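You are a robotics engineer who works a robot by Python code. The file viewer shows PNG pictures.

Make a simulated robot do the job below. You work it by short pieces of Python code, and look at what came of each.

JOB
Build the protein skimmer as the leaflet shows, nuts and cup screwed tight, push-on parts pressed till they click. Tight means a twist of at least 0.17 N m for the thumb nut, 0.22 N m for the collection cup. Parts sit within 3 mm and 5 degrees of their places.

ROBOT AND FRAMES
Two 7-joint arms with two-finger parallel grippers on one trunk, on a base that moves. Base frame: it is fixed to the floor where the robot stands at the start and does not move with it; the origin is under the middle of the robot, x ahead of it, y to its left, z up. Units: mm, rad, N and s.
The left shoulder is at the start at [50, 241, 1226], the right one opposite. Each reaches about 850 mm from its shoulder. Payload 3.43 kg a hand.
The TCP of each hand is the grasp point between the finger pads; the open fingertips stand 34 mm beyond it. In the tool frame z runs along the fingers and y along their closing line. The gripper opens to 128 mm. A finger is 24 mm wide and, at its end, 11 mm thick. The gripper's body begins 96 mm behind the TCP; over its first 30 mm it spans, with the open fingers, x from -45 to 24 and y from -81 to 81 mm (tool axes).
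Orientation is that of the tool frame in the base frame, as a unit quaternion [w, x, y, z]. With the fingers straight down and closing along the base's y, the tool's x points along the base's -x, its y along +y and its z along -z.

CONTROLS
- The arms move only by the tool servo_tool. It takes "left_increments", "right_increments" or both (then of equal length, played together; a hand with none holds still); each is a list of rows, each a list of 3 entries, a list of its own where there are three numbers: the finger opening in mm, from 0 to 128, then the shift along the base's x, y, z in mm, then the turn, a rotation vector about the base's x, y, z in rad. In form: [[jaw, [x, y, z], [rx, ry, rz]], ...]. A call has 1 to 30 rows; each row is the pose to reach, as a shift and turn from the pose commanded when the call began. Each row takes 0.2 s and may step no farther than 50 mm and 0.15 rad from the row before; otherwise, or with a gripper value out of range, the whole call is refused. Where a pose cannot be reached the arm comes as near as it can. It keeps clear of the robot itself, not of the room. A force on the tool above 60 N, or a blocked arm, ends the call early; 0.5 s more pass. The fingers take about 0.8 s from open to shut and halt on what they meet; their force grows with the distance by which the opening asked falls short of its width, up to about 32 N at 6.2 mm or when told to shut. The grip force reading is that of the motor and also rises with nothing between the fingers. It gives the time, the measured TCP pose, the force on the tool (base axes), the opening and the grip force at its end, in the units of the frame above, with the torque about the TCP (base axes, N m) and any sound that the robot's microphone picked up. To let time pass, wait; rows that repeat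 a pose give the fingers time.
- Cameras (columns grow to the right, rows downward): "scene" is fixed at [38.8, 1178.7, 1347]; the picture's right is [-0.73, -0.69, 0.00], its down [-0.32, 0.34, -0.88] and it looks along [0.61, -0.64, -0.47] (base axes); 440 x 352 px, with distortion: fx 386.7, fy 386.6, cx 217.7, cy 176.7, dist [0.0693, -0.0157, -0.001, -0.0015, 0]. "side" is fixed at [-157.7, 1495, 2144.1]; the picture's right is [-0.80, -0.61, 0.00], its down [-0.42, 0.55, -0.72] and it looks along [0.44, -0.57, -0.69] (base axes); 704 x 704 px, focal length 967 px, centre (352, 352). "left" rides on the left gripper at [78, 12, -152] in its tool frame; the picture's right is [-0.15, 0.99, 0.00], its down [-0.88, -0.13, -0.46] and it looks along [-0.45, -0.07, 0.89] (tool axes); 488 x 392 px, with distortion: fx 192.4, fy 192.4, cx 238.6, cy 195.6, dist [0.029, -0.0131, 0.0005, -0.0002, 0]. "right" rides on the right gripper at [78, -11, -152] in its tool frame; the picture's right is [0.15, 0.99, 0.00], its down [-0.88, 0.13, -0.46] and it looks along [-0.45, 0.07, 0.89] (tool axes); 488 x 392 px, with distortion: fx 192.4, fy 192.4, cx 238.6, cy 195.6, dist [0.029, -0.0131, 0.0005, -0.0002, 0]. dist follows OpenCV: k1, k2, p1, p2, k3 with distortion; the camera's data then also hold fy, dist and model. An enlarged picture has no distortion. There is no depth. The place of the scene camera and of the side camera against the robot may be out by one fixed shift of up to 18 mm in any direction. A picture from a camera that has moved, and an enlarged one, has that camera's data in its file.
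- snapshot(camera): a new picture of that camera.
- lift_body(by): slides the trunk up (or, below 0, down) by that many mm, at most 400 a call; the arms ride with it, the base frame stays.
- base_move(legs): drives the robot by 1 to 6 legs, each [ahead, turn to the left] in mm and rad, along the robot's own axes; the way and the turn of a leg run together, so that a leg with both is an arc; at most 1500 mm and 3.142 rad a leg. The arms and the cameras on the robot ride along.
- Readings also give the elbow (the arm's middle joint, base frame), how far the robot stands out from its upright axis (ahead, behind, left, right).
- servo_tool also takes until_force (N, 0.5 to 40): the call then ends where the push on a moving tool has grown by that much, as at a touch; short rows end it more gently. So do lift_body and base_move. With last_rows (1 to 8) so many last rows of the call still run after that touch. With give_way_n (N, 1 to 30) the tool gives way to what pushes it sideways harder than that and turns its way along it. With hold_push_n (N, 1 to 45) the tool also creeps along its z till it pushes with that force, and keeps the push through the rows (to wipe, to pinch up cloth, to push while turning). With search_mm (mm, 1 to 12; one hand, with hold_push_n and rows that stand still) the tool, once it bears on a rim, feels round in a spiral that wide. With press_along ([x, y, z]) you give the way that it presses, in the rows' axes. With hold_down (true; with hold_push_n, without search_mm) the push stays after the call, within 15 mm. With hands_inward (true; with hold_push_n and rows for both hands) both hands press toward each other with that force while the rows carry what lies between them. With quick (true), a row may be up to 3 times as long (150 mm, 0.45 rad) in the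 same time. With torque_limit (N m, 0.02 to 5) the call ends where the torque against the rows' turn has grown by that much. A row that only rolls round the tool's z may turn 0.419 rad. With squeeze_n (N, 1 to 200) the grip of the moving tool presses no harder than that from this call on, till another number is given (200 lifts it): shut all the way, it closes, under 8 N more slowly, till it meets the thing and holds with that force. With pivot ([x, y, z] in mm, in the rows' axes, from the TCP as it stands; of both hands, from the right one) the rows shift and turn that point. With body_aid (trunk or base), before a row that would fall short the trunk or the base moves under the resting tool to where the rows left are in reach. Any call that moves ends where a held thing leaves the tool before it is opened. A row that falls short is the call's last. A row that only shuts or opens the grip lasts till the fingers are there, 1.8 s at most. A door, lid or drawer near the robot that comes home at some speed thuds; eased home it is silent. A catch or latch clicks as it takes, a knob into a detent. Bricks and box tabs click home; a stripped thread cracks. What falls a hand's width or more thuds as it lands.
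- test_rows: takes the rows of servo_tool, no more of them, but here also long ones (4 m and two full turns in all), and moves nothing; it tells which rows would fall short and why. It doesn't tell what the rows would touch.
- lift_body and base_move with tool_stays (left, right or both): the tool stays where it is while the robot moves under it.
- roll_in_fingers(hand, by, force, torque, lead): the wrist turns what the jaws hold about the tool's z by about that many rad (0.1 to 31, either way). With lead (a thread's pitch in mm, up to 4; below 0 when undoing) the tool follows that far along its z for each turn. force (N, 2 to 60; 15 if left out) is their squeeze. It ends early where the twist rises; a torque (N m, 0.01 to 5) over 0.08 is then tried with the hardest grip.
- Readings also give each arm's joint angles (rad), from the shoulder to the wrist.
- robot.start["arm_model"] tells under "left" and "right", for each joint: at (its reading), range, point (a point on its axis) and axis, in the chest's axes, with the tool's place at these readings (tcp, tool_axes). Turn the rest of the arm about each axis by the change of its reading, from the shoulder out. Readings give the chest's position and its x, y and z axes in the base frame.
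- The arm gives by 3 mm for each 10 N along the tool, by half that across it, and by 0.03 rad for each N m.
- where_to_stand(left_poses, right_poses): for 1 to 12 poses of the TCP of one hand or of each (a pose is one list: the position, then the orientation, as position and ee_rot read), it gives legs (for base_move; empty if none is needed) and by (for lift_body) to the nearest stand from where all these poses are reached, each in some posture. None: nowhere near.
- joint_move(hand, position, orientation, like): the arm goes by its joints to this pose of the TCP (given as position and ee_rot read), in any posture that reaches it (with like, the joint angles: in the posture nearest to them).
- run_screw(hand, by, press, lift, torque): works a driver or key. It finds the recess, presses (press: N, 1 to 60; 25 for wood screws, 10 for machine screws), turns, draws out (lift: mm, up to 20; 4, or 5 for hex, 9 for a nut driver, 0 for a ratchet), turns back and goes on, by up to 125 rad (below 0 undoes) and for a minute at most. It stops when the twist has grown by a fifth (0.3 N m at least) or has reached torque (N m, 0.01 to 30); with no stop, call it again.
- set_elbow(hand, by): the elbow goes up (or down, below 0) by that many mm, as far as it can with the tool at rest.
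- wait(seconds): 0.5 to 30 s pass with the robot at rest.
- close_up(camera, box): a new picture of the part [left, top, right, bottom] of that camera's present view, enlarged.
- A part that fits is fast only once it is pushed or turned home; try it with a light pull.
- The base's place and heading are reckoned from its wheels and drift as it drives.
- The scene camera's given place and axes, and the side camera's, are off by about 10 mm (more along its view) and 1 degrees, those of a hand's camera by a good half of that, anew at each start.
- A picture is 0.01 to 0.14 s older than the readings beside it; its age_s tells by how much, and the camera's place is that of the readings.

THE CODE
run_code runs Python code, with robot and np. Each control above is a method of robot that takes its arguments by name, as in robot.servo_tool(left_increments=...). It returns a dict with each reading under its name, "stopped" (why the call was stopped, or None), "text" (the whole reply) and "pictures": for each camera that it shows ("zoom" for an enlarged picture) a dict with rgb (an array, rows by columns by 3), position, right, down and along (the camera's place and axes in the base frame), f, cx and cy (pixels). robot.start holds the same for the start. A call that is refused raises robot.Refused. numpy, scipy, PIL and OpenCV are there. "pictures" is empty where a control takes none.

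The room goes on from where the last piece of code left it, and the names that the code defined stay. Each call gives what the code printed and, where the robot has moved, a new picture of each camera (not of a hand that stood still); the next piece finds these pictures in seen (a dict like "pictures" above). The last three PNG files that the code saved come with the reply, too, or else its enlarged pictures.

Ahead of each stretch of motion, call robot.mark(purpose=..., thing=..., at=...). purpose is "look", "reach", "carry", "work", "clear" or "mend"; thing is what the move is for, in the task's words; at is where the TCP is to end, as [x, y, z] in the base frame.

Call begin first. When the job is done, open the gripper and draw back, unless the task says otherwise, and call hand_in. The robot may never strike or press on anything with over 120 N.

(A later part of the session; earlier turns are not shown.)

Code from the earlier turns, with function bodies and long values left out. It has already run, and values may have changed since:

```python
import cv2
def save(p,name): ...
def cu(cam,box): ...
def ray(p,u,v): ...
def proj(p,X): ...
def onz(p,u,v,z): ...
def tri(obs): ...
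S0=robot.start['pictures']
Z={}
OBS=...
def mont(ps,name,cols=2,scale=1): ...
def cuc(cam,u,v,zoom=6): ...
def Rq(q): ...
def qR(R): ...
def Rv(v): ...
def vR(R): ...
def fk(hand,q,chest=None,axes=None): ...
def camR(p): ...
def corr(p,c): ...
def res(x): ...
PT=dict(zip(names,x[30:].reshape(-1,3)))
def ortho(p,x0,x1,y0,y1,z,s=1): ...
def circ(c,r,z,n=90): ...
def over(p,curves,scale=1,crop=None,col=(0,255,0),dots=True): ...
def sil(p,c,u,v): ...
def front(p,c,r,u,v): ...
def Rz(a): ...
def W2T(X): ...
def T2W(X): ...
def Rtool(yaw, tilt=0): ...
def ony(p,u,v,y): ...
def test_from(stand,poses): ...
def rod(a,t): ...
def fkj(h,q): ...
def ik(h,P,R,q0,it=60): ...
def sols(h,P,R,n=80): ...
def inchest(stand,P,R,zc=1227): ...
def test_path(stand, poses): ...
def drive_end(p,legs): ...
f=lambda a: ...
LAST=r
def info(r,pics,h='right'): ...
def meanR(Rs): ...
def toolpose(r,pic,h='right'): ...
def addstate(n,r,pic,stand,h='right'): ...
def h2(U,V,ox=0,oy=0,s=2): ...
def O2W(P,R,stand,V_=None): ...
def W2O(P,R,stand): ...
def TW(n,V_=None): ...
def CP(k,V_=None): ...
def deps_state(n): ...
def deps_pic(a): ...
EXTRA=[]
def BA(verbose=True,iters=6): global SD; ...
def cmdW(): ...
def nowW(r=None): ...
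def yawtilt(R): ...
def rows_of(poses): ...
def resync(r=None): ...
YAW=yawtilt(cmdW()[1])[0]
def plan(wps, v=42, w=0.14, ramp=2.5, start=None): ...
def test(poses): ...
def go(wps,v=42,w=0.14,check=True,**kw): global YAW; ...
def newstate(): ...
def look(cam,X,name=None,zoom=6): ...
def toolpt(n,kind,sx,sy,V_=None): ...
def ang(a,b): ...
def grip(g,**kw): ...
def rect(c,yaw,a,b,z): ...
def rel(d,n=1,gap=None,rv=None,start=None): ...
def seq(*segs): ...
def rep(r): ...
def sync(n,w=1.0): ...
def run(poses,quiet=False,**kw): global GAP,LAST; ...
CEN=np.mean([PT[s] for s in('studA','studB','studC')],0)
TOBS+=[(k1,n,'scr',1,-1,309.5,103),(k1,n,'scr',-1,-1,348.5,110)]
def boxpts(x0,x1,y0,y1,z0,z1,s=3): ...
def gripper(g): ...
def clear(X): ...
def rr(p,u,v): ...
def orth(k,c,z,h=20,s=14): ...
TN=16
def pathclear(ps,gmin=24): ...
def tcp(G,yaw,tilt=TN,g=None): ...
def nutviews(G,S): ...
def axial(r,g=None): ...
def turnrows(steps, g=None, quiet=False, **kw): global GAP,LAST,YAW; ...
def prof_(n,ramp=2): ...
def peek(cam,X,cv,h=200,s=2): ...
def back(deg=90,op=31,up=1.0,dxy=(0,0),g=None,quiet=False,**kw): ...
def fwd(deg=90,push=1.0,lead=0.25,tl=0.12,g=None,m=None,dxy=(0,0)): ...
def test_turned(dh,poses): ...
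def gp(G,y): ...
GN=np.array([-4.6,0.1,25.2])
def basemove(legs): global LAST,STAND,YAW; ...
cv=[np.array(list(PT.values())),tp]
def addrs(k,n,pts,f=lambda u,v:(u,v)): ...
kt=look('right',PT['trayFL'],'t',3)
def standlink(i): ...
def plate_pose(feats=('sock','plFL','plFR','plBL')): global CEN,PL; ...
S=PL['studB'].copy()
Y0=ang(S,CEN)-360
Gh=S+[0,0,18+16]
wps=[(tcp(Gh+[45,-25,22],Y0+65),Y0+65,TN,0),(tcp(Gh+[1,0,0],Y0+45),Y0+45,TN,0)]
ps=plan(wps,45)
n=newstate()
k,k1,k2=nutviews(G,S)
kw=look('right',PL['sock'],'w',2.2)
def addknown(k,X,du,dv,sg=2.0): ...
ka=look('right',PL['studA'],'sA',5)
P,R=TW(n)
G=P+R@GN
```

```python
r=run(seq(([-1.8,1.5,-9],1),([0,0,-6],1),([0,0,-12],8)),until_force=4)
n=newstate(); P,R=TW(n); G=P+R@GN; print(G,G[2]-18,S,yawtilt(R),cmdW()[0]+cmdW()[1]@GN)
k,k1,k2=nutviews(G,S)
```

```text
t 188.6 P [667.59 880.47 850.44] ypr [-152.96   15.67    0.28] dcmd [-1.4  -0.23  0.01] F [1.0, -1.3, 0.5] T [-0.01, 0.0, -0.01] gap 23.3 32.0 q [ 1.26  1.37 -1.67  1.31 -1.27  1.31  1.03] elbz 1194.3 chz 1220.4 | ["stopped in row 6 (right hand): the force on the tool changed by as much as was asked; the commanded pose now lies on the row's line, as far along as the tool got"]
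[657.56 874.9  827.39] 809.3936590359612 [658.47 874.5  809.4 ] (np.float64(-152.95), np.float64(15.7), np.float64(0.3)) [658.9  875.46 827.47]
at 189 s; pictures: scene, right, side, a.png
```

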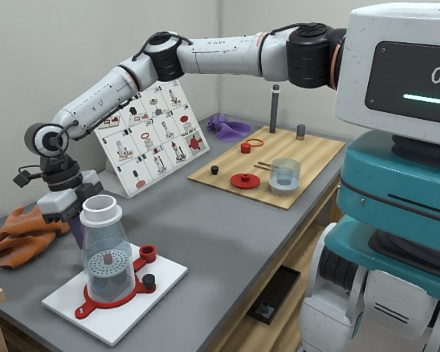

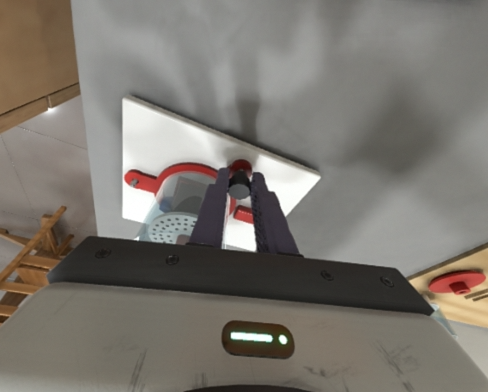

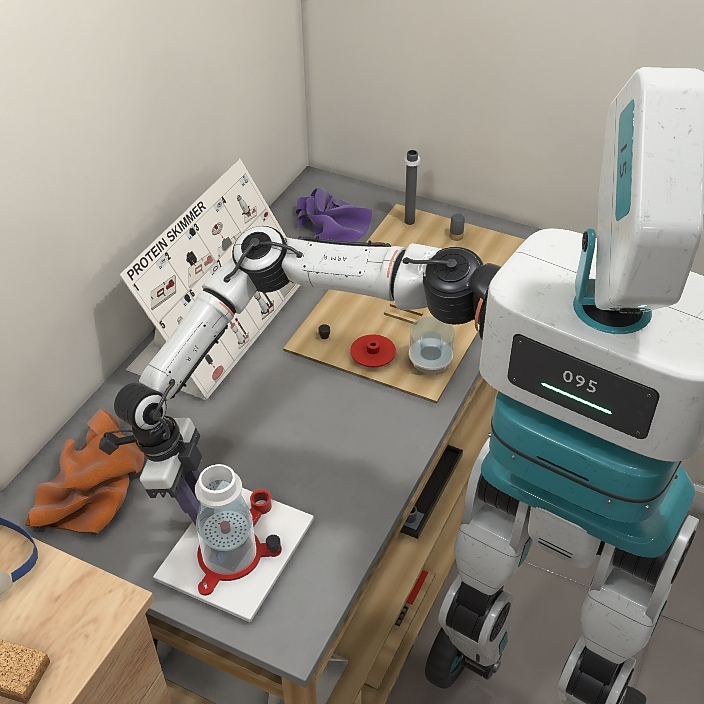

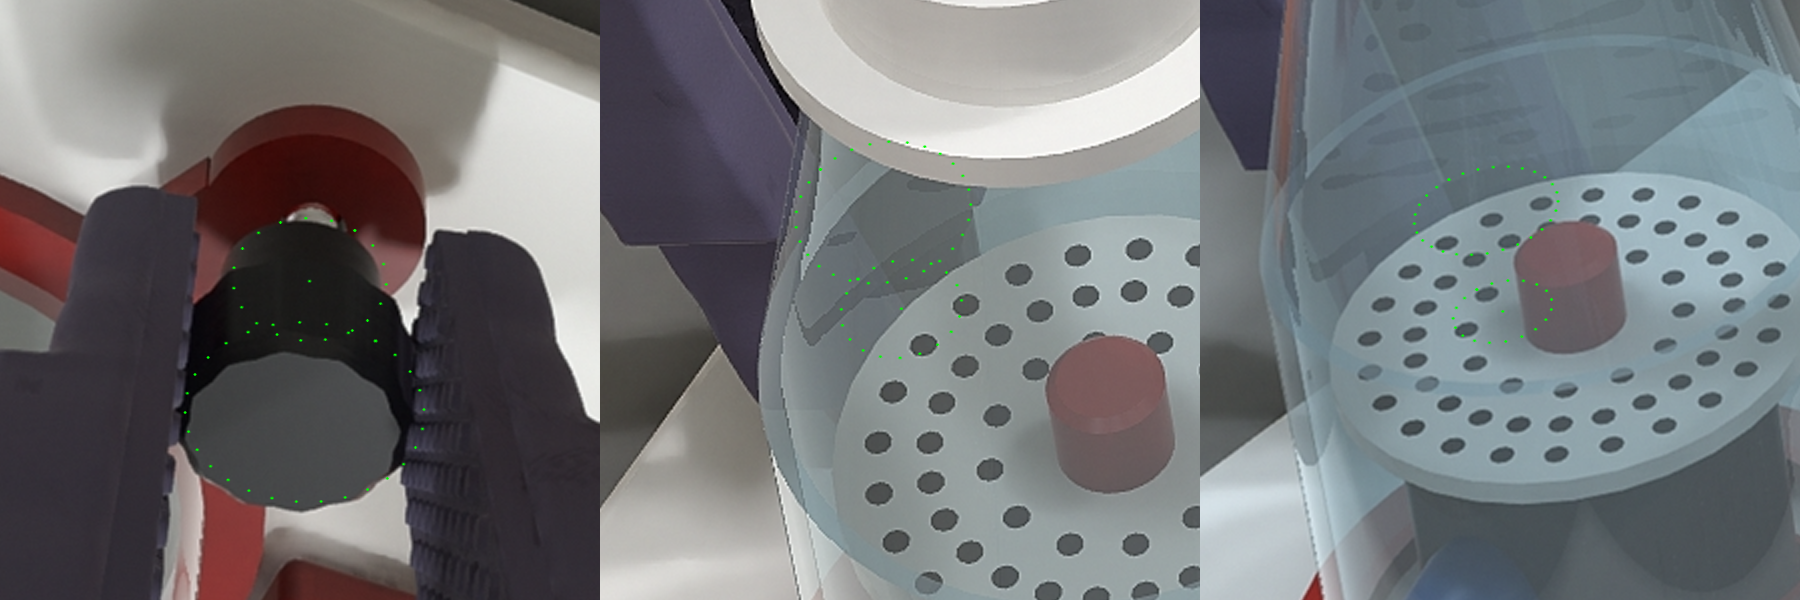

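```python
r=run(seq(([0.9,-0.9,0],1),([0,0,-9],6)),until_force=5)
n=newstate(); P,R=TW(n); G=P+R@GN; print(G,G[2]-18,S,yawtilt(R),cmdW()[0]+cmdW()[1]@GN)
k,k1,k2=nutviews(G,S)
```

```text
t 190.7 P [669.28 879.25 844.31] ypr [-153.07   15.65    0.1 ] dcmd [-0.61 -0.55 -0.01] F [0.8, 0.0, 0.2] T [0.11, 0.0, 0.02] gap 23.3 32.1 q [ 1.25  1.36 -1.67  1.3  -1.27  1.29  1.02] elbz 1193.4 chz 1220.4 | ["stopped in row 7 (right hand): the force on the tool changed by as much as was asked; the commanded pose now lies on the row's line, as far along as the tool got"]
[659.13 874.27 821.24] 803.2424196769427 [658.47 874.5  809.4 ] (np.float64(-153.08), np.float64(15.68), np.float64(0.13)) [659.8  874.56 821.36]
at 191 s; pictures: scene, right, side, a.png
```

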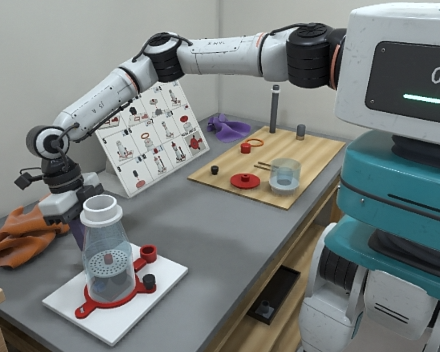

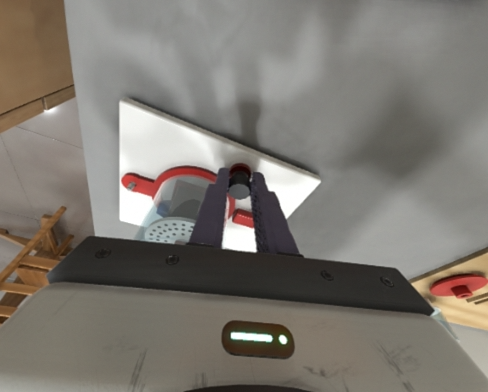

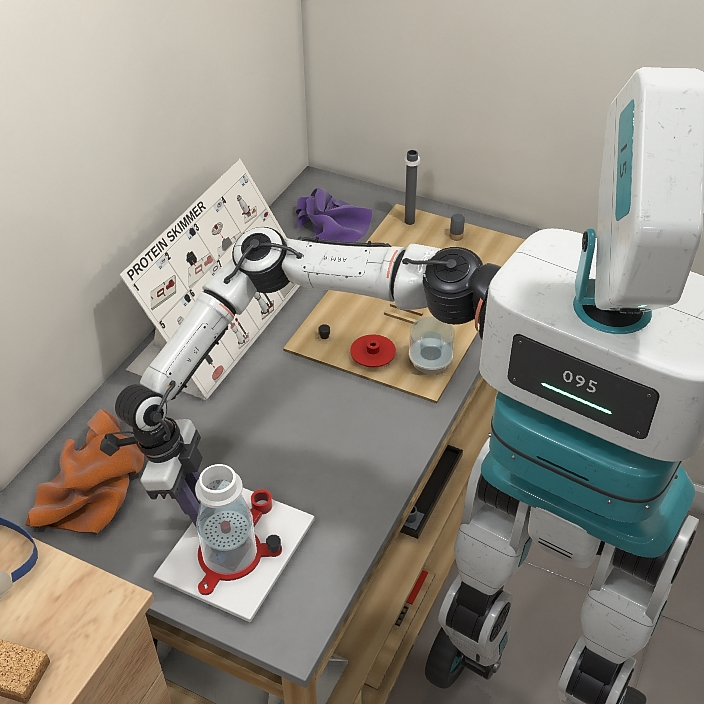

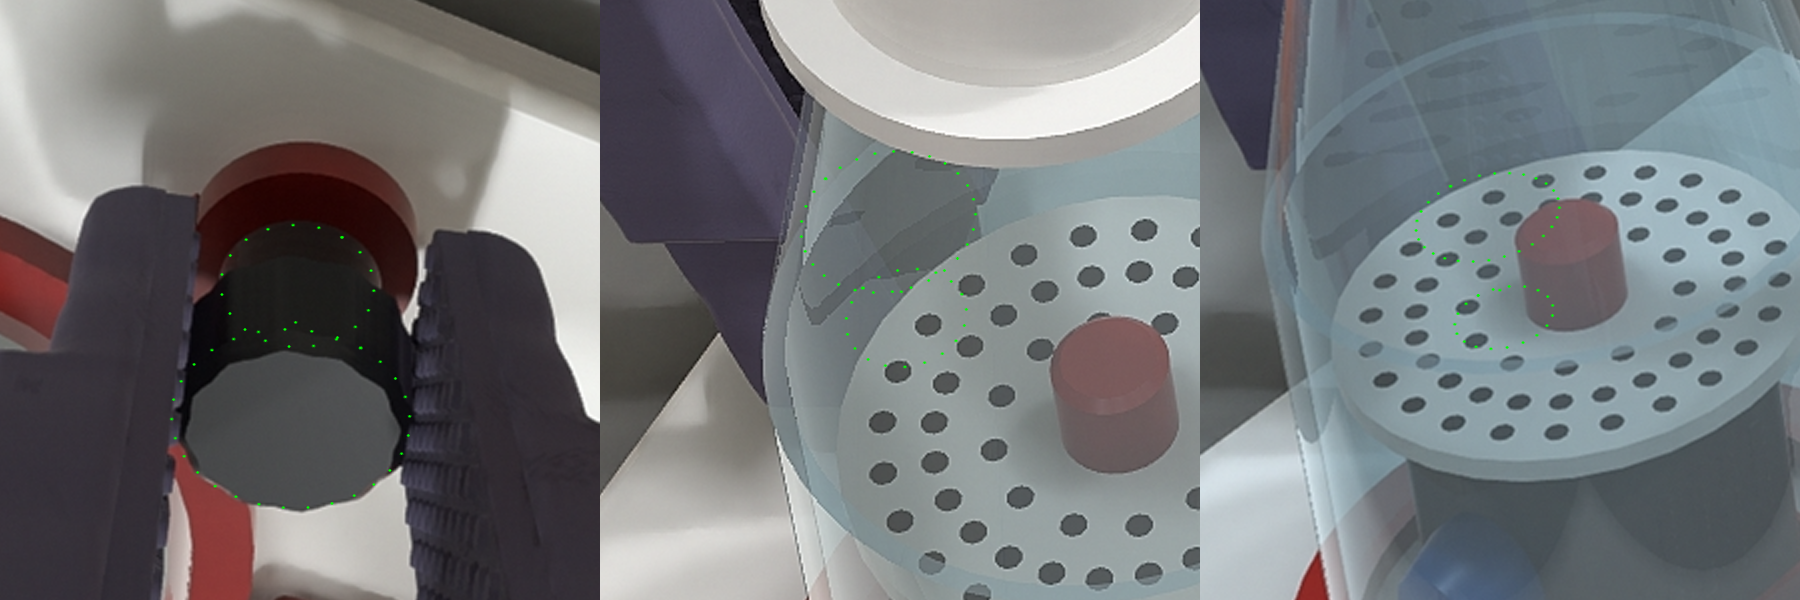

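```python
robot.mark(purpose='work',thing='thumb nut',at=tcp(S+[0,0,9],Y0).tolist())
def handpeek():
    p=cuc('right',240,178,6); return cv2.resize(p['rgb'][40:350,100:390],None,fx=1.3,fy=1.3)
def rundown(nmax,first=True):
    ims=[]
    for i in range(nmax):
        if i>0 or not first:
            F=np.array(LAST['right_ft_force'][:2]); d=np.clip(0.05*F,-.3,.3)*(np.linalg.norm(F)>2)
            r=back(dxy=d,squeeze_n=13)
            if r['stopped']: break
        ims.append(handpeek())
        r=fwd(push=1.3 if(i==0 and first) else 1.0,tl=0.2 if(i==0 and first) else 0.12)
        if r['stopped'] or axial(r)[2]>0.13 or np.linalg.norm(r['right_ft_force'][:2])>6: break
    print('strokes',i+1); mont(ims,'a.png',5)
rundown(14)
```

```text
t 193.4 turned -90.0 G [659.96 873.96 821.29] Gcmd [659.8  874.56 819.81] ypr [116.67  15.98  -0.01] F [0.6, 0.9, 2.9] T [-0.02 -0.13  0.02] gap 23.3 32.1 []
t 197.7 turned 90.0 G [659.22 873.9  818.55] Gcmd [659.8  874.56 820.81] ypr [-153.39   16.02    0.02] F [0.6, 0.0, 1.5] T [-0.01 -0.03 -0.02] gap 24.2 11.2 []
t 200.6 turned -90.0 G [659.44 873.95 818.7 ] Gcmd [659.8  874.56 819.56] ypr [116.89  15.71   0.03] F [-1.9, 1.0, 0.1] T [0.05 0.01 0.01] gap 24.2 11.1 []
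t 204.9 turned 90.0 G [659.5  873.73 819.49] Gcmd [659.7  874.61 820.56] ypr [-153.16   15.95    0.25] F [0.0, -1.0, 0.0] T [ 0.02 -0.01 -0.04] gap 24.2 10.4 []
t 207.7 turned -90.0 G [659.57 874.12 818.82] Gcmd [659.7  874.61 819.31] ypr [116.61  15.74   0.01] F [2.2, 2.1, 1.2] T [ 0.02 -0.09  0.01] gap 24.2 10.9 []
t 212.0 turned 90.0 G [659.89 874.27 819.25] Gcmd [659.81 874.72 820.31] ypr [-153.22   15.71    0.01] F [1.1, 0.6, 0.2] T [-0.    0.01 -0.02] gap 24.2 11.4 []
t 214.8 turned -90.0 G [659.43 874.74 818.24] Gcmd [659.81 874.72 819.06] ypr [116.53  16.    -0.04] F [1.0, 1.5, 1.7] T [ 0.06 -0.15 -0.  ] gap 24.2 10.9 []
t 219.7 turned 90.0 G [659.55 874.12 819.58] Gcmd [659.81 874.72 820.06] ypr [-153.13   15.77   -0.02] F [0.1, 0.0, 0.1] T [ 0.01 -0.04  0.05] gap 24.2 11.1 []
t 222.5 turned -90.0 G [659.23 874.68 819.11] Gcmd [659.81 874.72 818.81] ypr [116.77  16.    -0.  ] F [-0.3, 2.8, 2.9] T [-0.02 -0.12  0.  ] gap 24.2 10.9 []
t 227.0 turned 90.0 G [658.82 873.8  818.83] Gcmd [659.8  874.86 819.81] ypr [-153.21   16.      0.01] F [-0.5, 0.4, -0.3] T [0.01 0.02 0.02] gap 24.2 11.6 []
t 229.8 turned -90.0 G [658.67 874.91 818.42] Gcmd [659.8  874.86 818.56] ypr [116.89  16.1    0.05] F [-0.4, 4.2, -0.2] T [-0.02 -0.1   0.03] gap 24.2 11.4 []
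t 233.9 turned 90.0 G [659.21 873.36 819.56] Gcmd [659.78 875.07 819.56] ypr [-153.06   15.94    0.26] F [-0.2, -0.2, 1.0] T [-0.02  0.01 -0.03] gap 24.2 11.0 []
t 236.7 turned -90.0 G [659.45 873.81 818.71] Gcmd [659.78 875.07 818.31] ypr [116.76  15.82  -0.2 ] F [0.9, 2.1, 3.0] T [-0.01 -0.11  0.03] gap 24.2 11.2 []
t 240.8 turned 90.0 G [659.56 874.23 819.37] Gcmd [659.82 875.17 819.31] ypr [-153.05   15.92    0.1 ] F [0.4, -0.6, 0.1] T [-0.08 -0.04 -0.02] gap 24.2 11.0 []
t 243.6 turned -90.0 G [659.15 873.62 818.71] Gcmd [659.82 875.17 818.06] ypr [116.89  15.98  -0.02] F [0.4, -1.0, 3.2] T [-0.05  0.    0.02] gap 24.2 10.9 []
t 247.9 turned 90.0 G [658.77 873.51 818.19] Gcmd [659.82 875.17 819.06] ypr [-153.1    15.82    0.01] F [0.0, -0.7, 0.2] T [ 0.01 -0.    0.01] gap 24.2 11.1 []
t 250.7 turned -90.0 G [658.84 874.06 818.17] Gcmd [659.82 875.17 817.81] ypr [116.67  15.92   0.19] F [-2.7, 2.2, 0.1] T [ 0.01 -0.11 -0.01] gap 24.2 11.2 []
t 255.2 turned 90.0 G [659.37 872.86 818.43] Gcmd [659.69 875.28 818.81] ypr [-153.27   15.95    0.2 ] F [-0.1, 0.8, -0.2] T [-0.06 -0.04  0.02] gap 24.2 11.4 []
t 258.0 turned -90.0 G [658.8  873.58 817.39] Gcmd [659.69 875.28 817.56] ypr [116.8   15.64  -0.1 ] F [1.3, 2.1, 0.5] T [ 0.1  -0.1   0.05] gap 24.2 10.9 []
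t 262.3 turned 90.0 G [658.94 873.71 817.92] Gcmd [659.75 875.39 818.56] ypr [-153.25   15.74    0.19] F [0.7, 0.0, 1.1] T [-0.   -0.06 -0.02] gap 24.2 11.0 []
t 265.1 turned -90.0 G [659.1  873.98 817.54] Gcmd [659.75 875.39 817.31] ypr [116.77  15.89   0.01] F [0.3, -0.8, 2.5] T [ 0.06 -0.09 -0.01] gap 24.2 11.5 []
t 269.4 turned 90.0 G [658.92 873.06 817.69] Gcmd [659.75 875.39 818.31] ypr [-153.07   15.92   -0.03] F [0.1, 0.9, -0.2] T [-0.01  0.02  0.03] gap 24.2 11.1 []
t 272.2 turned -90.0 G [658.69 873.28 816.75] Gcmd [659.75 875.39 817.06] ypr [116.72  15.89  -0.05] F [1.6, 1.5, 2.8] T [ 0.06 -0.07  0.04] gap 24.2 11.3 []
t 276.5 turned 90.0 G [659.58 873.8  817.04] Gcmd [659.83 875.46 818.06] ypr [-153.06   15.89   -0.04] F [-0.2, 1.0, 0.5] T [-0.13 -0.02  0.05] gap 24.2 10.9 []
t 278.4 turned -27.3 G [659.96 873.4  816.52] Gcmd [659.83 875.46 816.98] ypr [179.64  15.68   0.06] F [0.1, 0.2, 0.4] T [ 0.01  0.02 -0.12] gap 23.7 11.7 ['stopped in row 6 (right hand): the torque grew by the amount asked; the commanded pose is now the measured one']
strokes 13
at 278 s; pictures: scene, right, side, a.png
```

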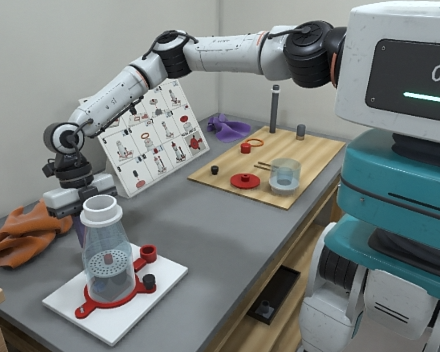

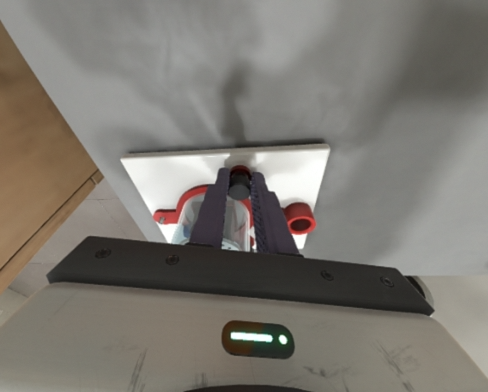

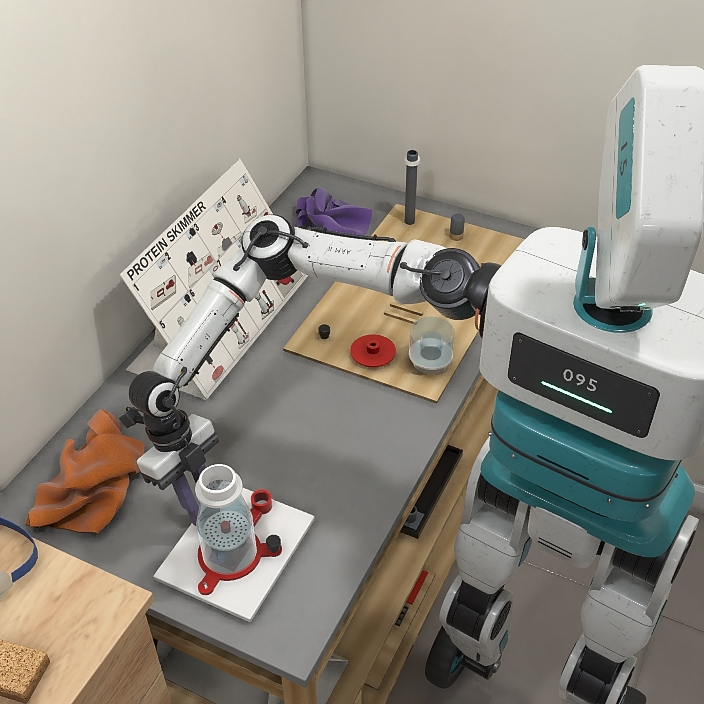

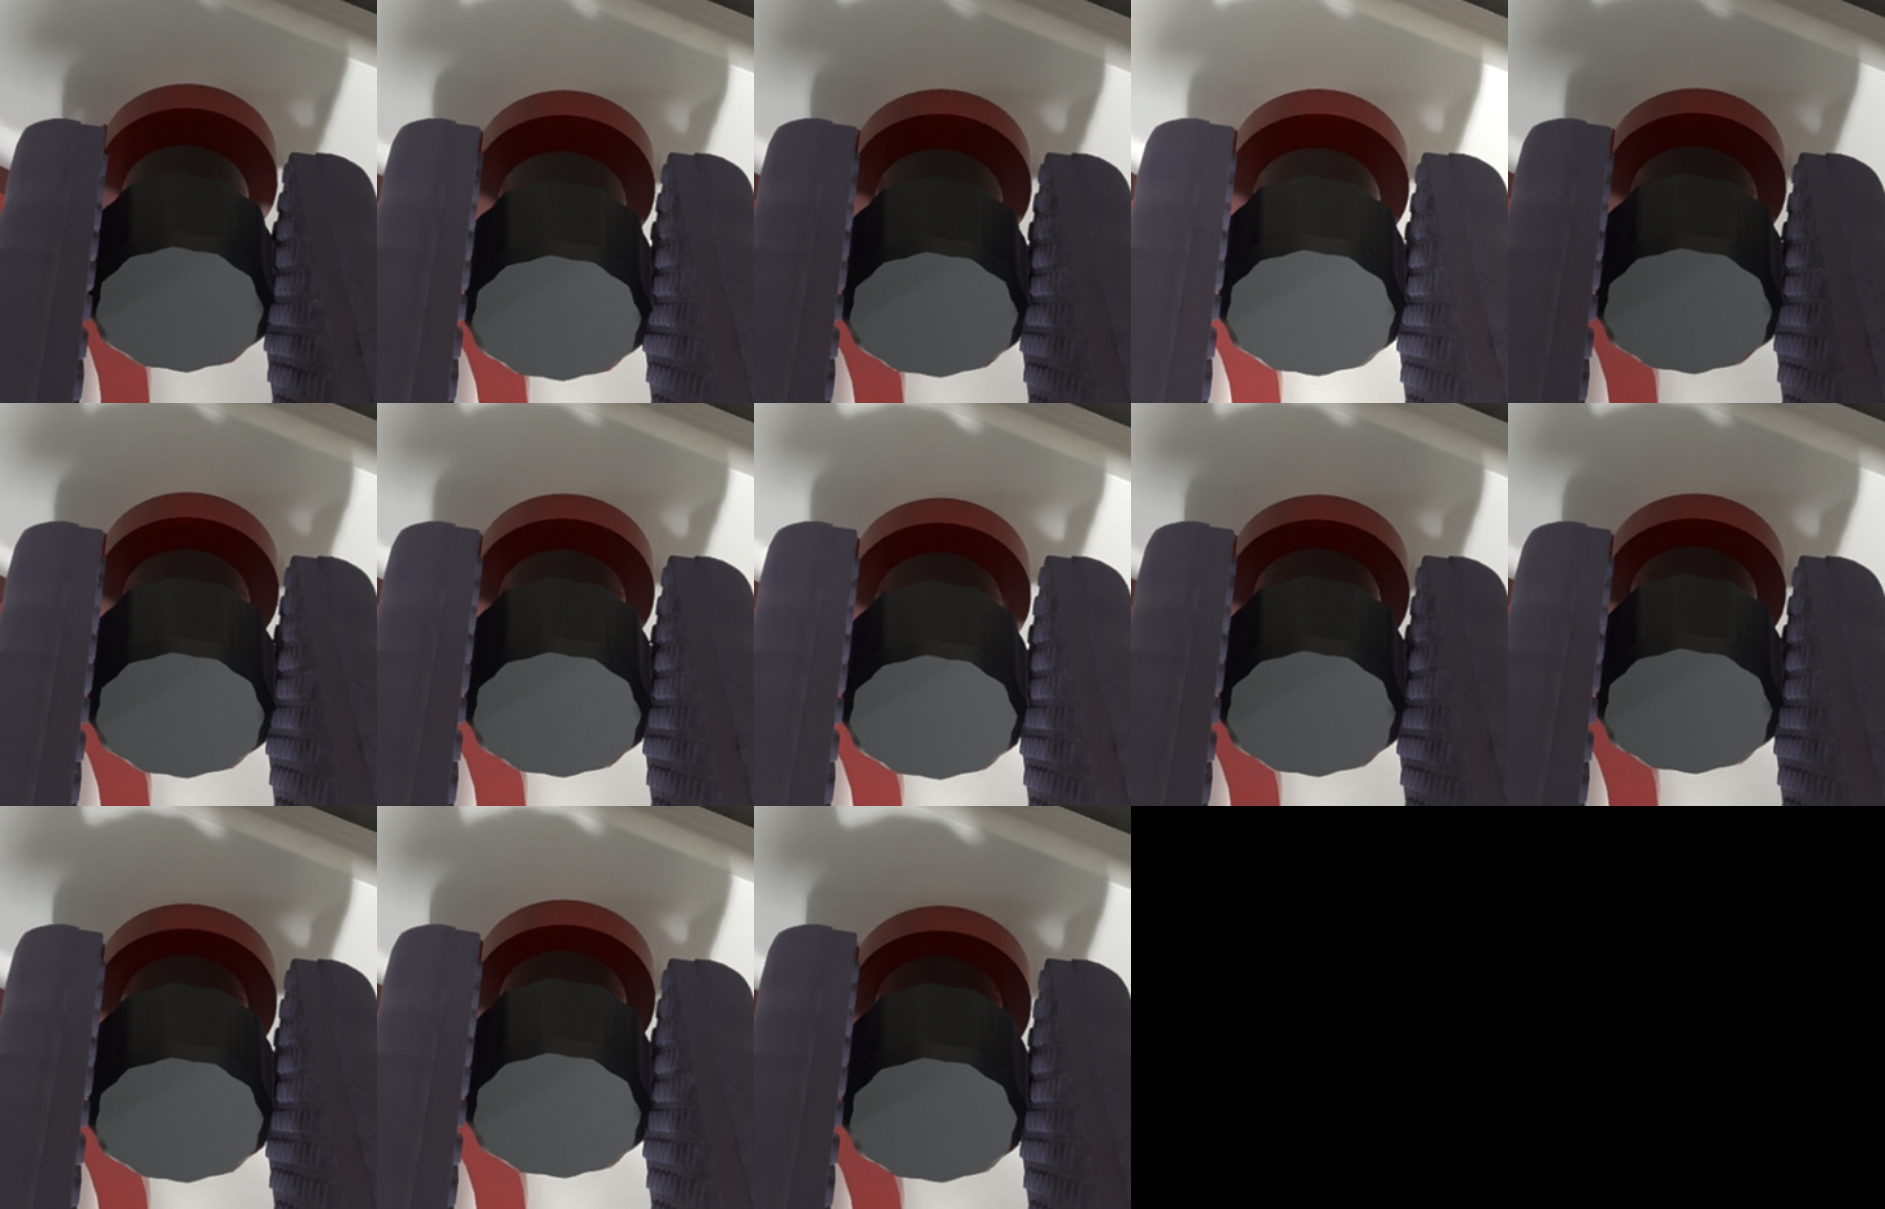

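```python
def tighten(target=0.26,g=None,nrows=26,step=1.5,push=1.5):
    resync()
    r=turnrows([(0,[0,0,0],0)]*2,g,squeeze_n=200); T0=axial(r,g)[2]
    r=turnrows([(0,[0,0,-min(push,push/3*(i+1))],-step*(i+1)) for i in range(nrows)],g,torque_limit=float(target+0.7*max(0,-T0)))
    if not r['stopped']: return
    resync()
    r=turnrows([(0,[0,0,-push/3],-1.0),(0,[0,0,-push*2/3],-2.0)],g)
tighten()
mont([handpeek()],'a.png',1,2)
```

```text
t 278.9 turned 0.0 G [659.98 873.38 816.52] Gcmd [659.96 873.4  816.52] ypr [179.64  15.68   0.06] F [0.2, 0.4, 0.7] T [-0.06  0.02  0.03] gap 22.8 30.8 []
t 281.8 turned -7.2 G [659.93 872.41 816.28] Gcmd [659.96 873.4  815.02] ypr [172.39  15.68   0.19] F [-0.3, -0.6, 0.9] T [ 0.26  0.03 -0.16] gap 22.8 30.9 ['stopped in row 7 (right hand): the torque grew by the amount asked; the commanded pose is now the measured one']
t 282.4 turned -2.0 G [660.06 872.31 816.32] Gcmd [659.93 872.41 815.28] ypr [171.41  15.71   0.19] F [0.0, 0.1, 1.7] T [-0.14  0.05  0.29] gap 22.8 30.8 []
at 282 s; pictures: scene, right, side, a.png
```

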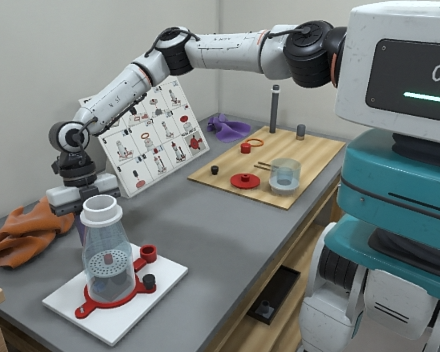

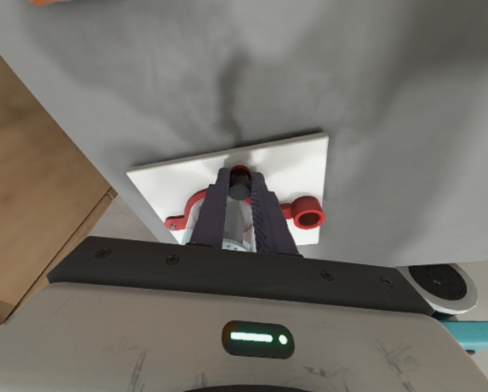

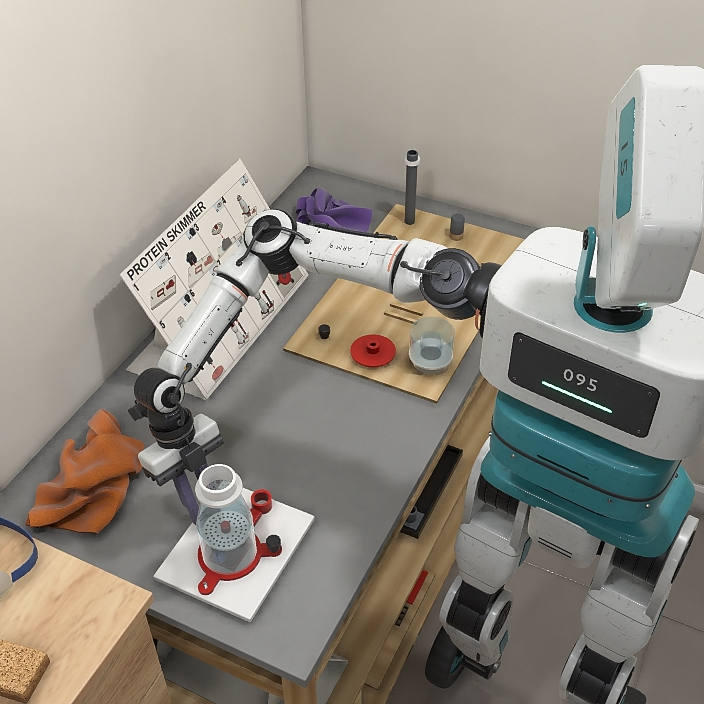

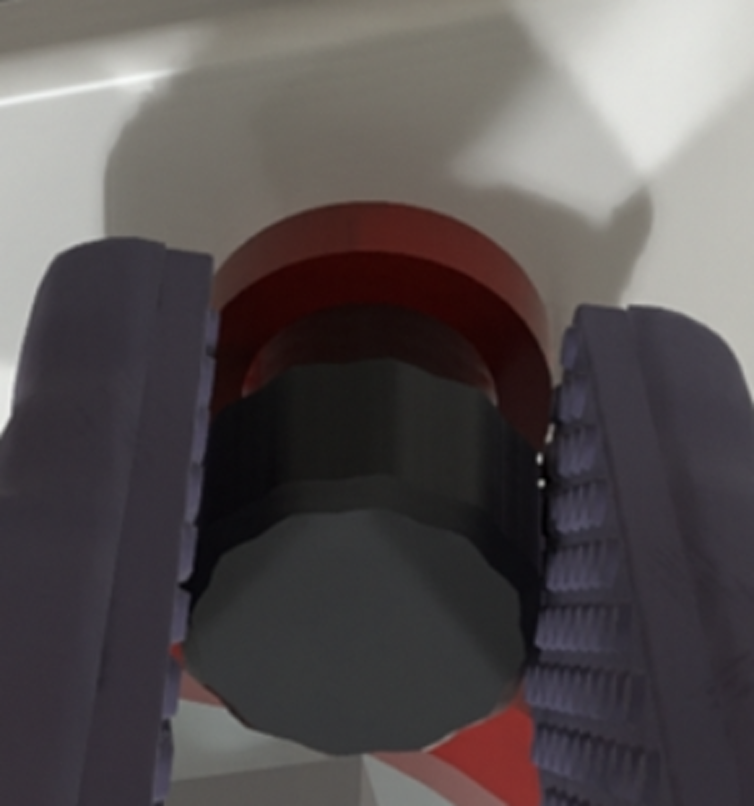

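```python
robot.mark(purpose='clear',thing='thumb nut',at=(cmdW()[0]+[25,-8,45]).tolist())
turnrows([(36,[0,0,0],0)]); resync()
GN=np.array([-4.5,0,25.]); N=PT['nut1']-[0,0,6]
robot.mark(purpose='reach',thing='thumb nut',at=tcp(N,-84).tolist())
P=cmdW()[0]
wps=[(P+[16,-4,32],YAW,TN,38),([745,740,915],YAW+22,TN,40),([790,480,900],-98,TN,42),(tcp(N+[0,0,32],-84),-84,TN,42)]
ps=plan(wps,46); print(YAW,pathclear(ps))
go(wps,v=46)
n=newstate(); P,R=TW(n); print(P+R@GN,N,yawtilt(R))
k=look('right',N,'a',3); kb=look('right',PT['lid'],'b',3)
cv=[np.array(list(PT.values())),circ(N,12.2,811,30)]
mont([over(CP(k),cv,2),over(CP(kb),cv,2)],'a.png',2)
plate_pose()
```

```text
t 282.9 turned 0.0 G [658.82 872.78 815.17] Gcmd [659.93 872.41 815.28] ypr [170.98  15.76   0.16] F [0.1, -0.3, -0.2] T [-0.01 -0.01 -0.  ] gap 35.7 0.0 []
-189.47806756682348 [26.6, 46.1, 70.7, 101.8, 137.1, 158.5, 179.1, 999, 999, 999, 999, 999, 999, 999, 999, 999, 999]
t 286.7 P [798.6  397.41 860.46] ypr [-83.93  15.91  -0.09] dcmd [ 0.71  0.9  -0.89] F [-0.4, 0.9, -0.3] T [0.03, -0.02, -0.03] gap 41.9 0.1 q [ 0.94  2.38 -2.13  1.81 -1.47  0.73 -0.71] elbz 1336.9 chz 1221.3 | []
[799.44 386.36 838.03] [799.06 385.35 806.56] (np.float64(-83.98), np.float64(15.94), np.float64(-0.06))
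sock side [-0.5 -1.5] 0.98; sock scene [-0.75 -1.38] 0.86; plFL side [-0.25 -1.38] 0.98; plFL scene [-0.38 -1.5 ] 0.96; plFR side [-0.5 -1.5] 0.98; plFR scene [-0.62 -1.5 ] 0.95; plBL side [-0.12 -1.62] 0.6; plBL scene [-0.38 -1.62] 0.55; 
rot -0.05667551870674416 CEN [588.32 896.58 809.52] {'studA': array([572.9 , 969.04, 809.54]), 'studB': array([658.62, 873.42, 809.49]), 'studC': array([533.45, 847.28, 809.52]), 'sock': array([609.56, 791.4 , 819.25])}
at 287 s; pictures: scene, right, side, a.png
```

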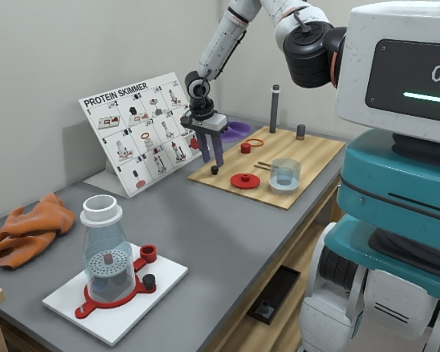

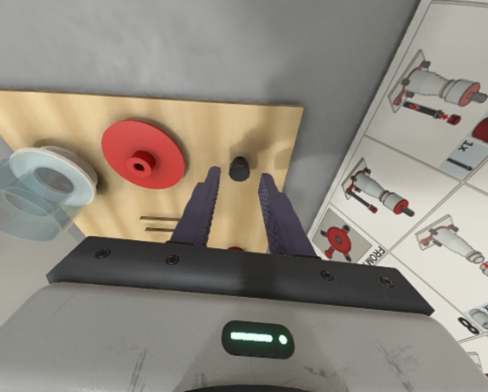

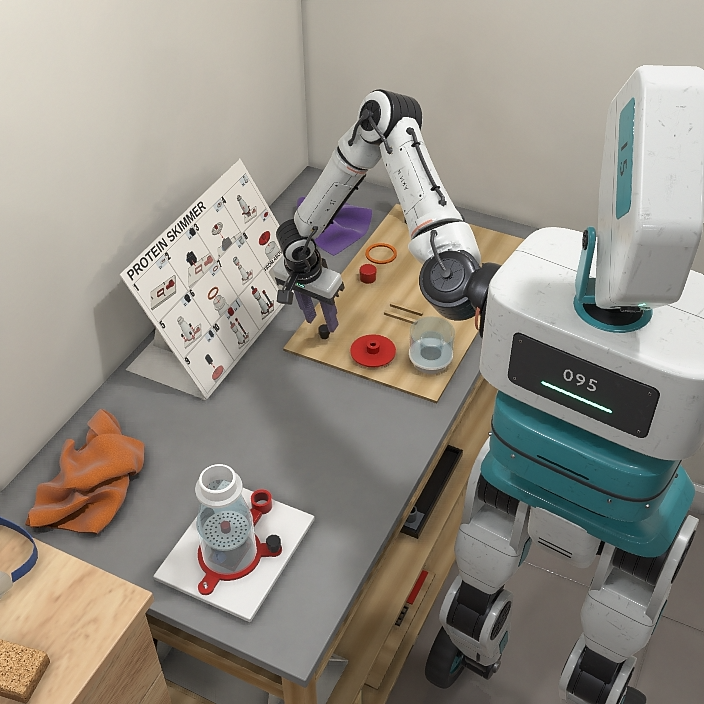

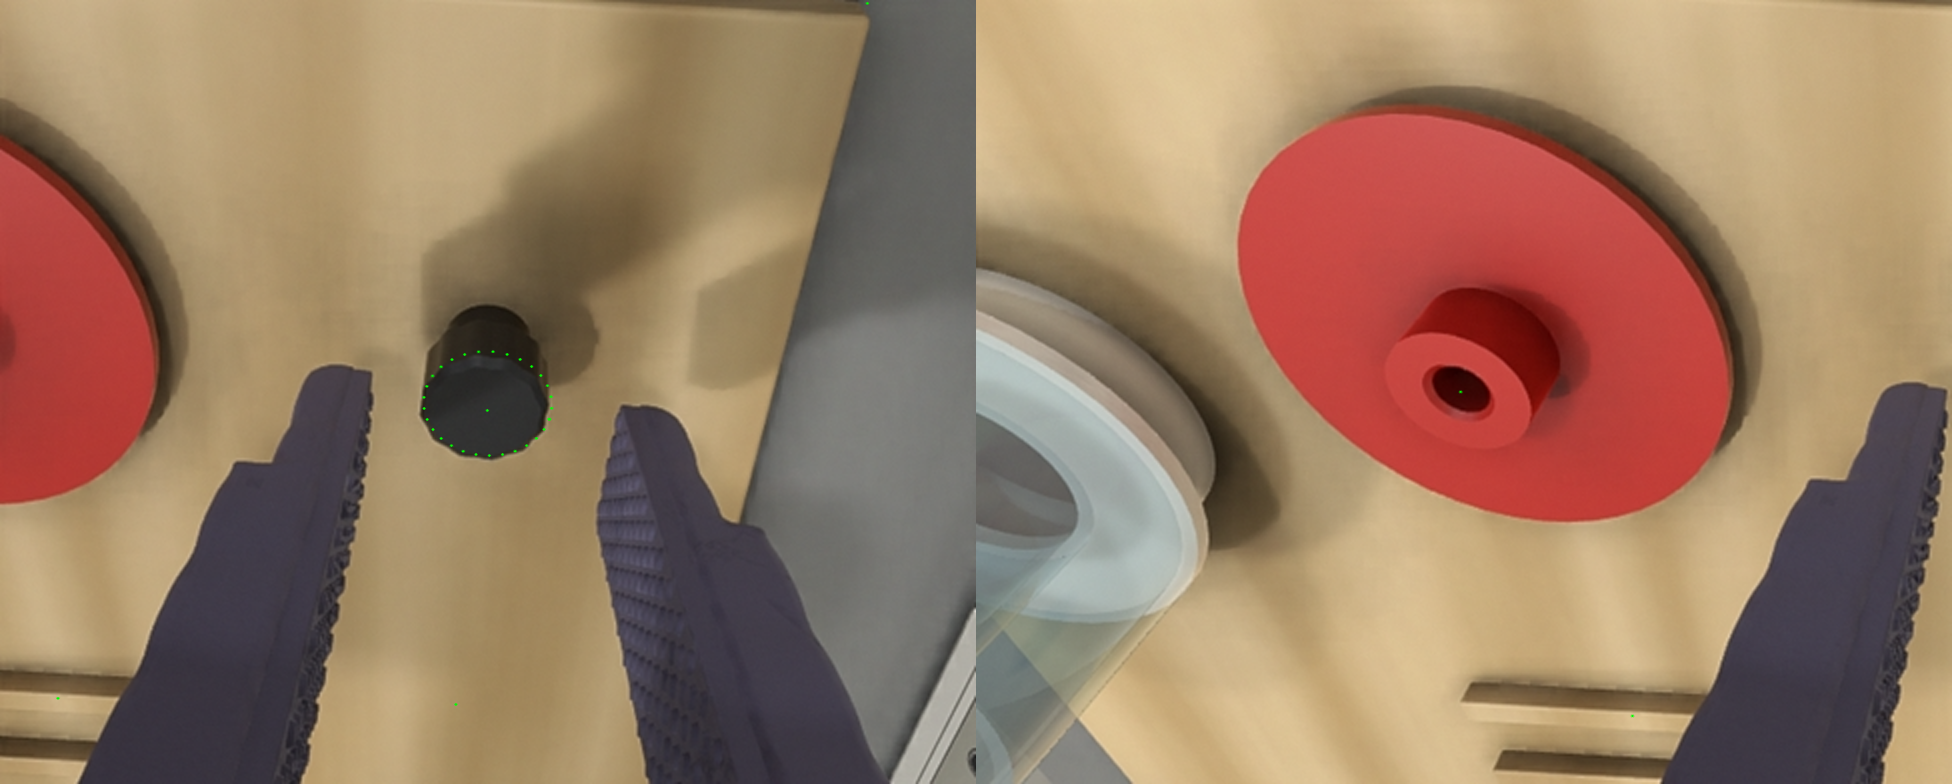

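```python
OBS['nut1']+=[(k,*h2(485,413))]; OBS['lid']+=[(kb,*h2(1459,392,976))]; BA(('stand',),3)
NN=n
pl=robot.snapshot(camera='left')['pictures']['left']
mont([Z['r14'],Z['r15'],Z['r26'],pl],'a.png',2,2)
ps_=CP('side_cab')
for z in (800,850,900,950,1000): print(z,W2T(onz(ps_,353,447,z)),W2T(onz(ps_,80,316,z)))
```

```text
cost 71.5 bad []
('stand', 1) [-3.06 -3.95  8.13] +- [0.52 0.72 1.13]
('stand', 2) [-2.83 -3.88 18.45] +- [0.62 0.98 1.69]
800 [830.45 878.66 800.  ] [1072.34  873.67  800.  ]
850 [805.73 901.48 850.  ] [1038.67  896.67  850.  ]
900 [781.01 924.29 900.  ] [1005.    919.67  900.  ]
950 [756.28 947.1  950.  ] [971.32 942.67 950.  ]
1000 [ 731.56  969.92 1000.  ] [ 937.65  965.67 1000.  ]
at 287 s; pictures: a.png
```

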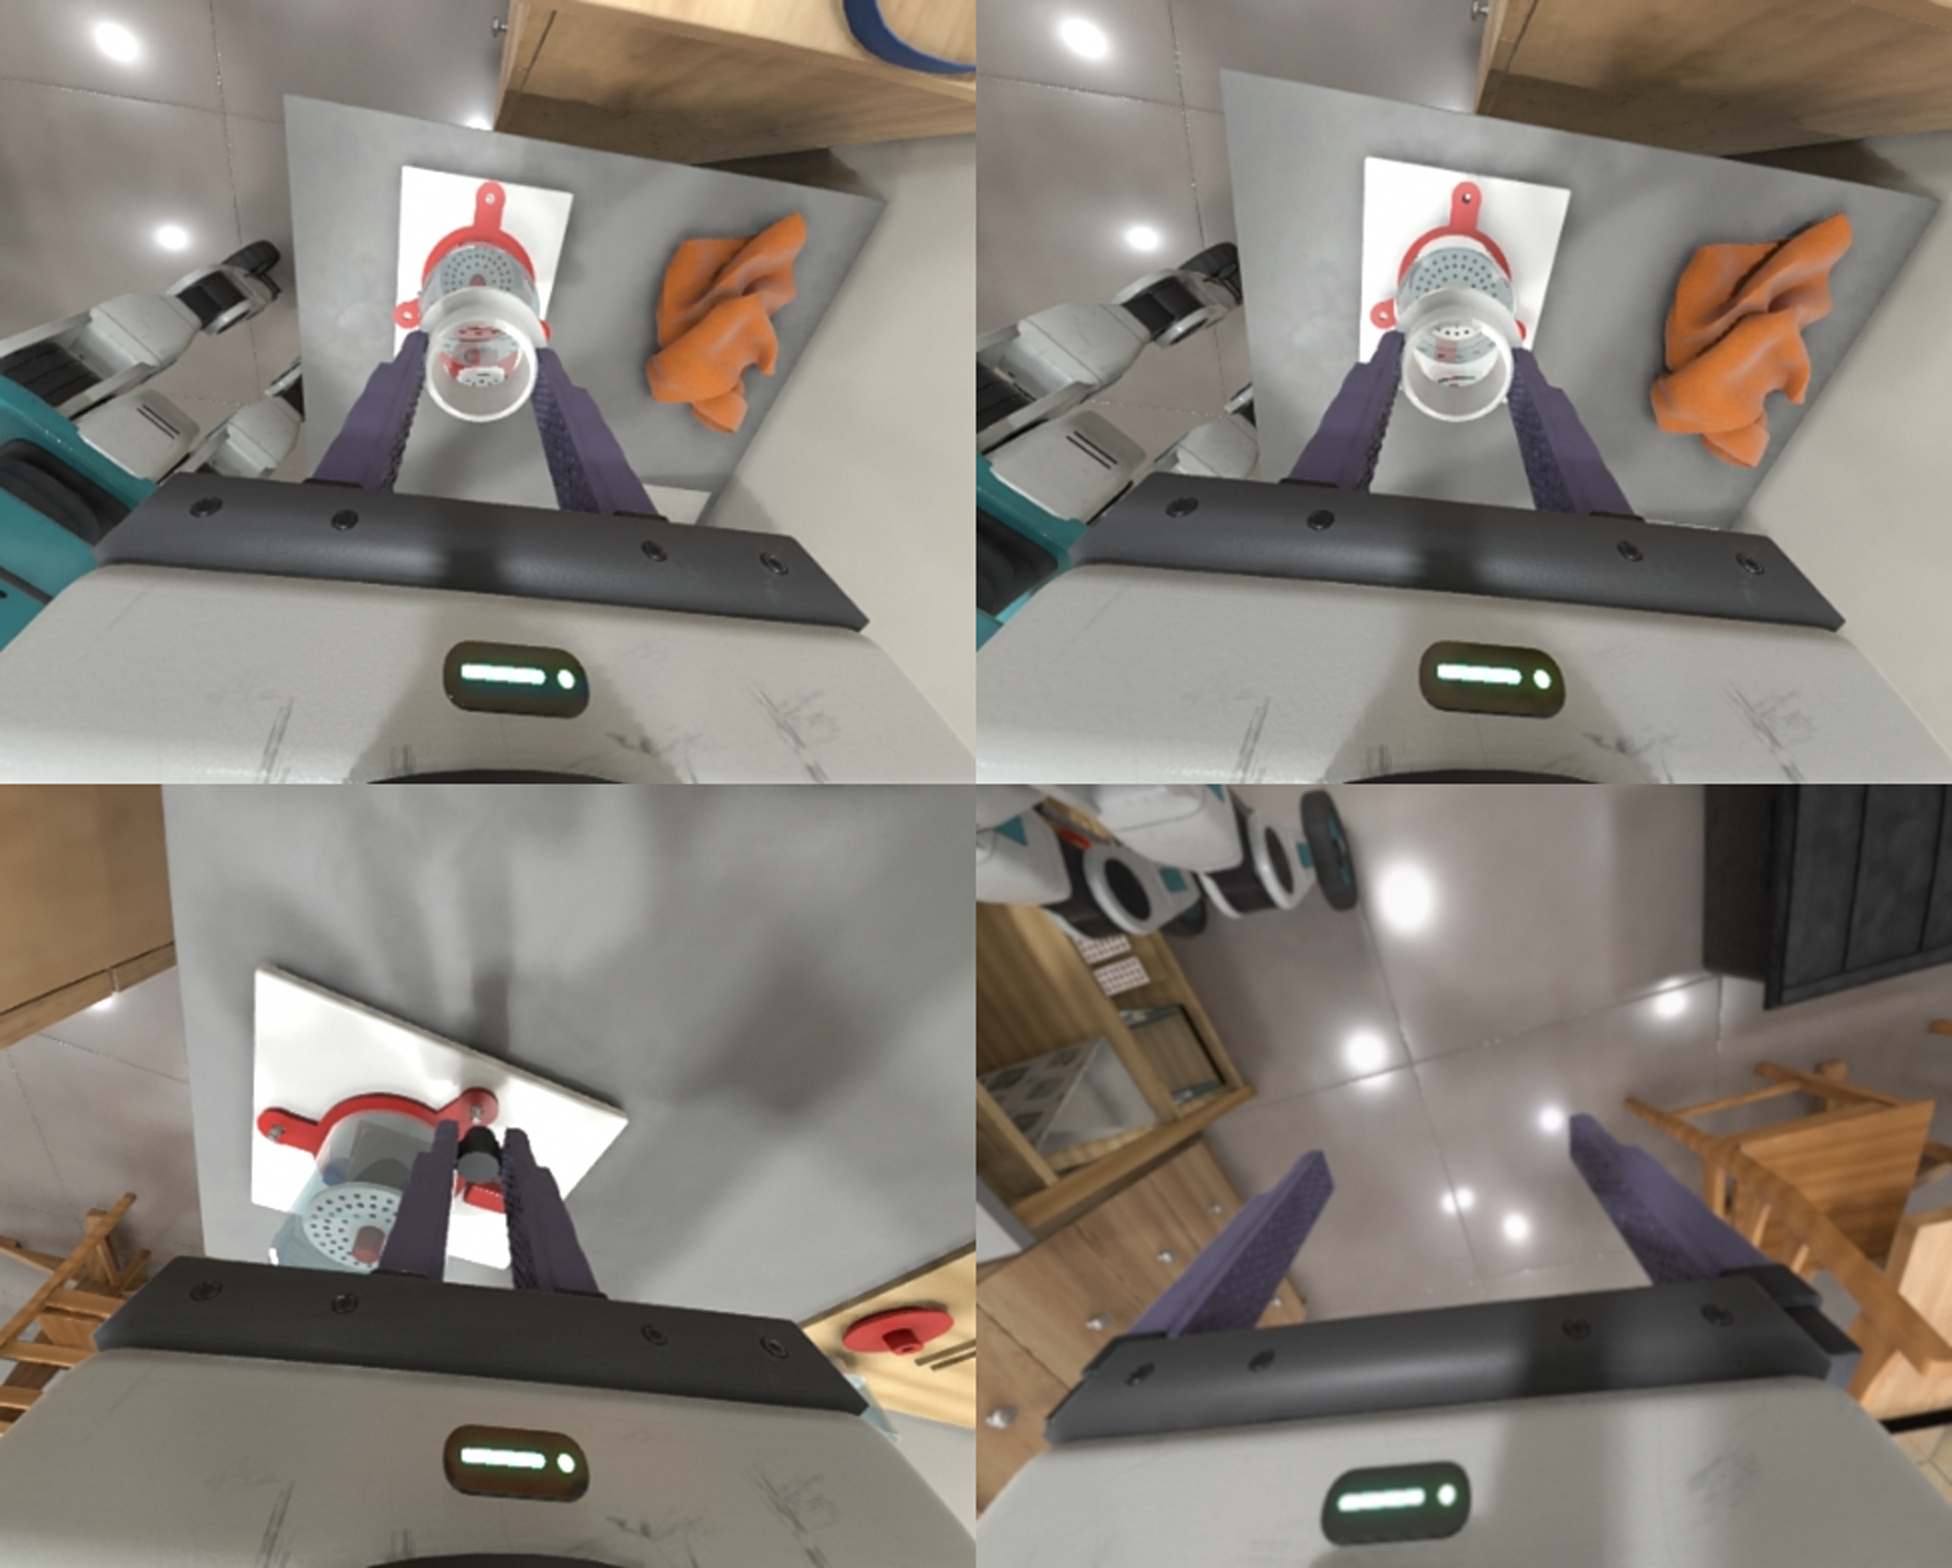

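```python
pa=cuc('scene',20,300,4); pb=cuc('side',140,605,6)
mont([cv2.resize(pa['rgb'],None,fx=2,fy=2),pb,cv2.resize(Z['r14']['rgb'][:110,240:],None,fx=3.5,fy=3.5,interpolation=cv2.INTER_CUBIC)],'a.png',2)
p=CP('r14')
for z in (950,1000,1050,1100): print(z,W2T(onz(ps_,353,447,z)),[W2T(onz(p,*h2(u,v),z)) for u,v in[(600,8),(800,50),(960,95)]])
```

```text
950 [756.28 947.1  950.  ] [array([805.89, 944.06, 950.  ]), array([933.49, 943.13, 950.  ]), array([1049.51,  939.23,  950.  ])]
1000 [ 731.56  969.92 1000.  ] [array([ 796.5 ,  927.09, 1000.  ]), array([ 903.54,  926.31, 1000.  ]), array([1000.87,  923.04, 1000.  ])]
1050 [ 706.84  992.73 1050.  ] [array([ 787.11,  910.12, 1050.  ]), array([ 873.59,  909.49, 1050.  ]), array([ 952.22,  906.85, 1050.  ])]
1100 [ 682.12 1015.55 1100.  ] [array([ 777.72,  893.15, 1100.  ]), array([ 843.64,  892.67, 1100.  ]), array([ 903.58,  890.66, 1100.  ])]
at 287 s; pictures: a.png
```

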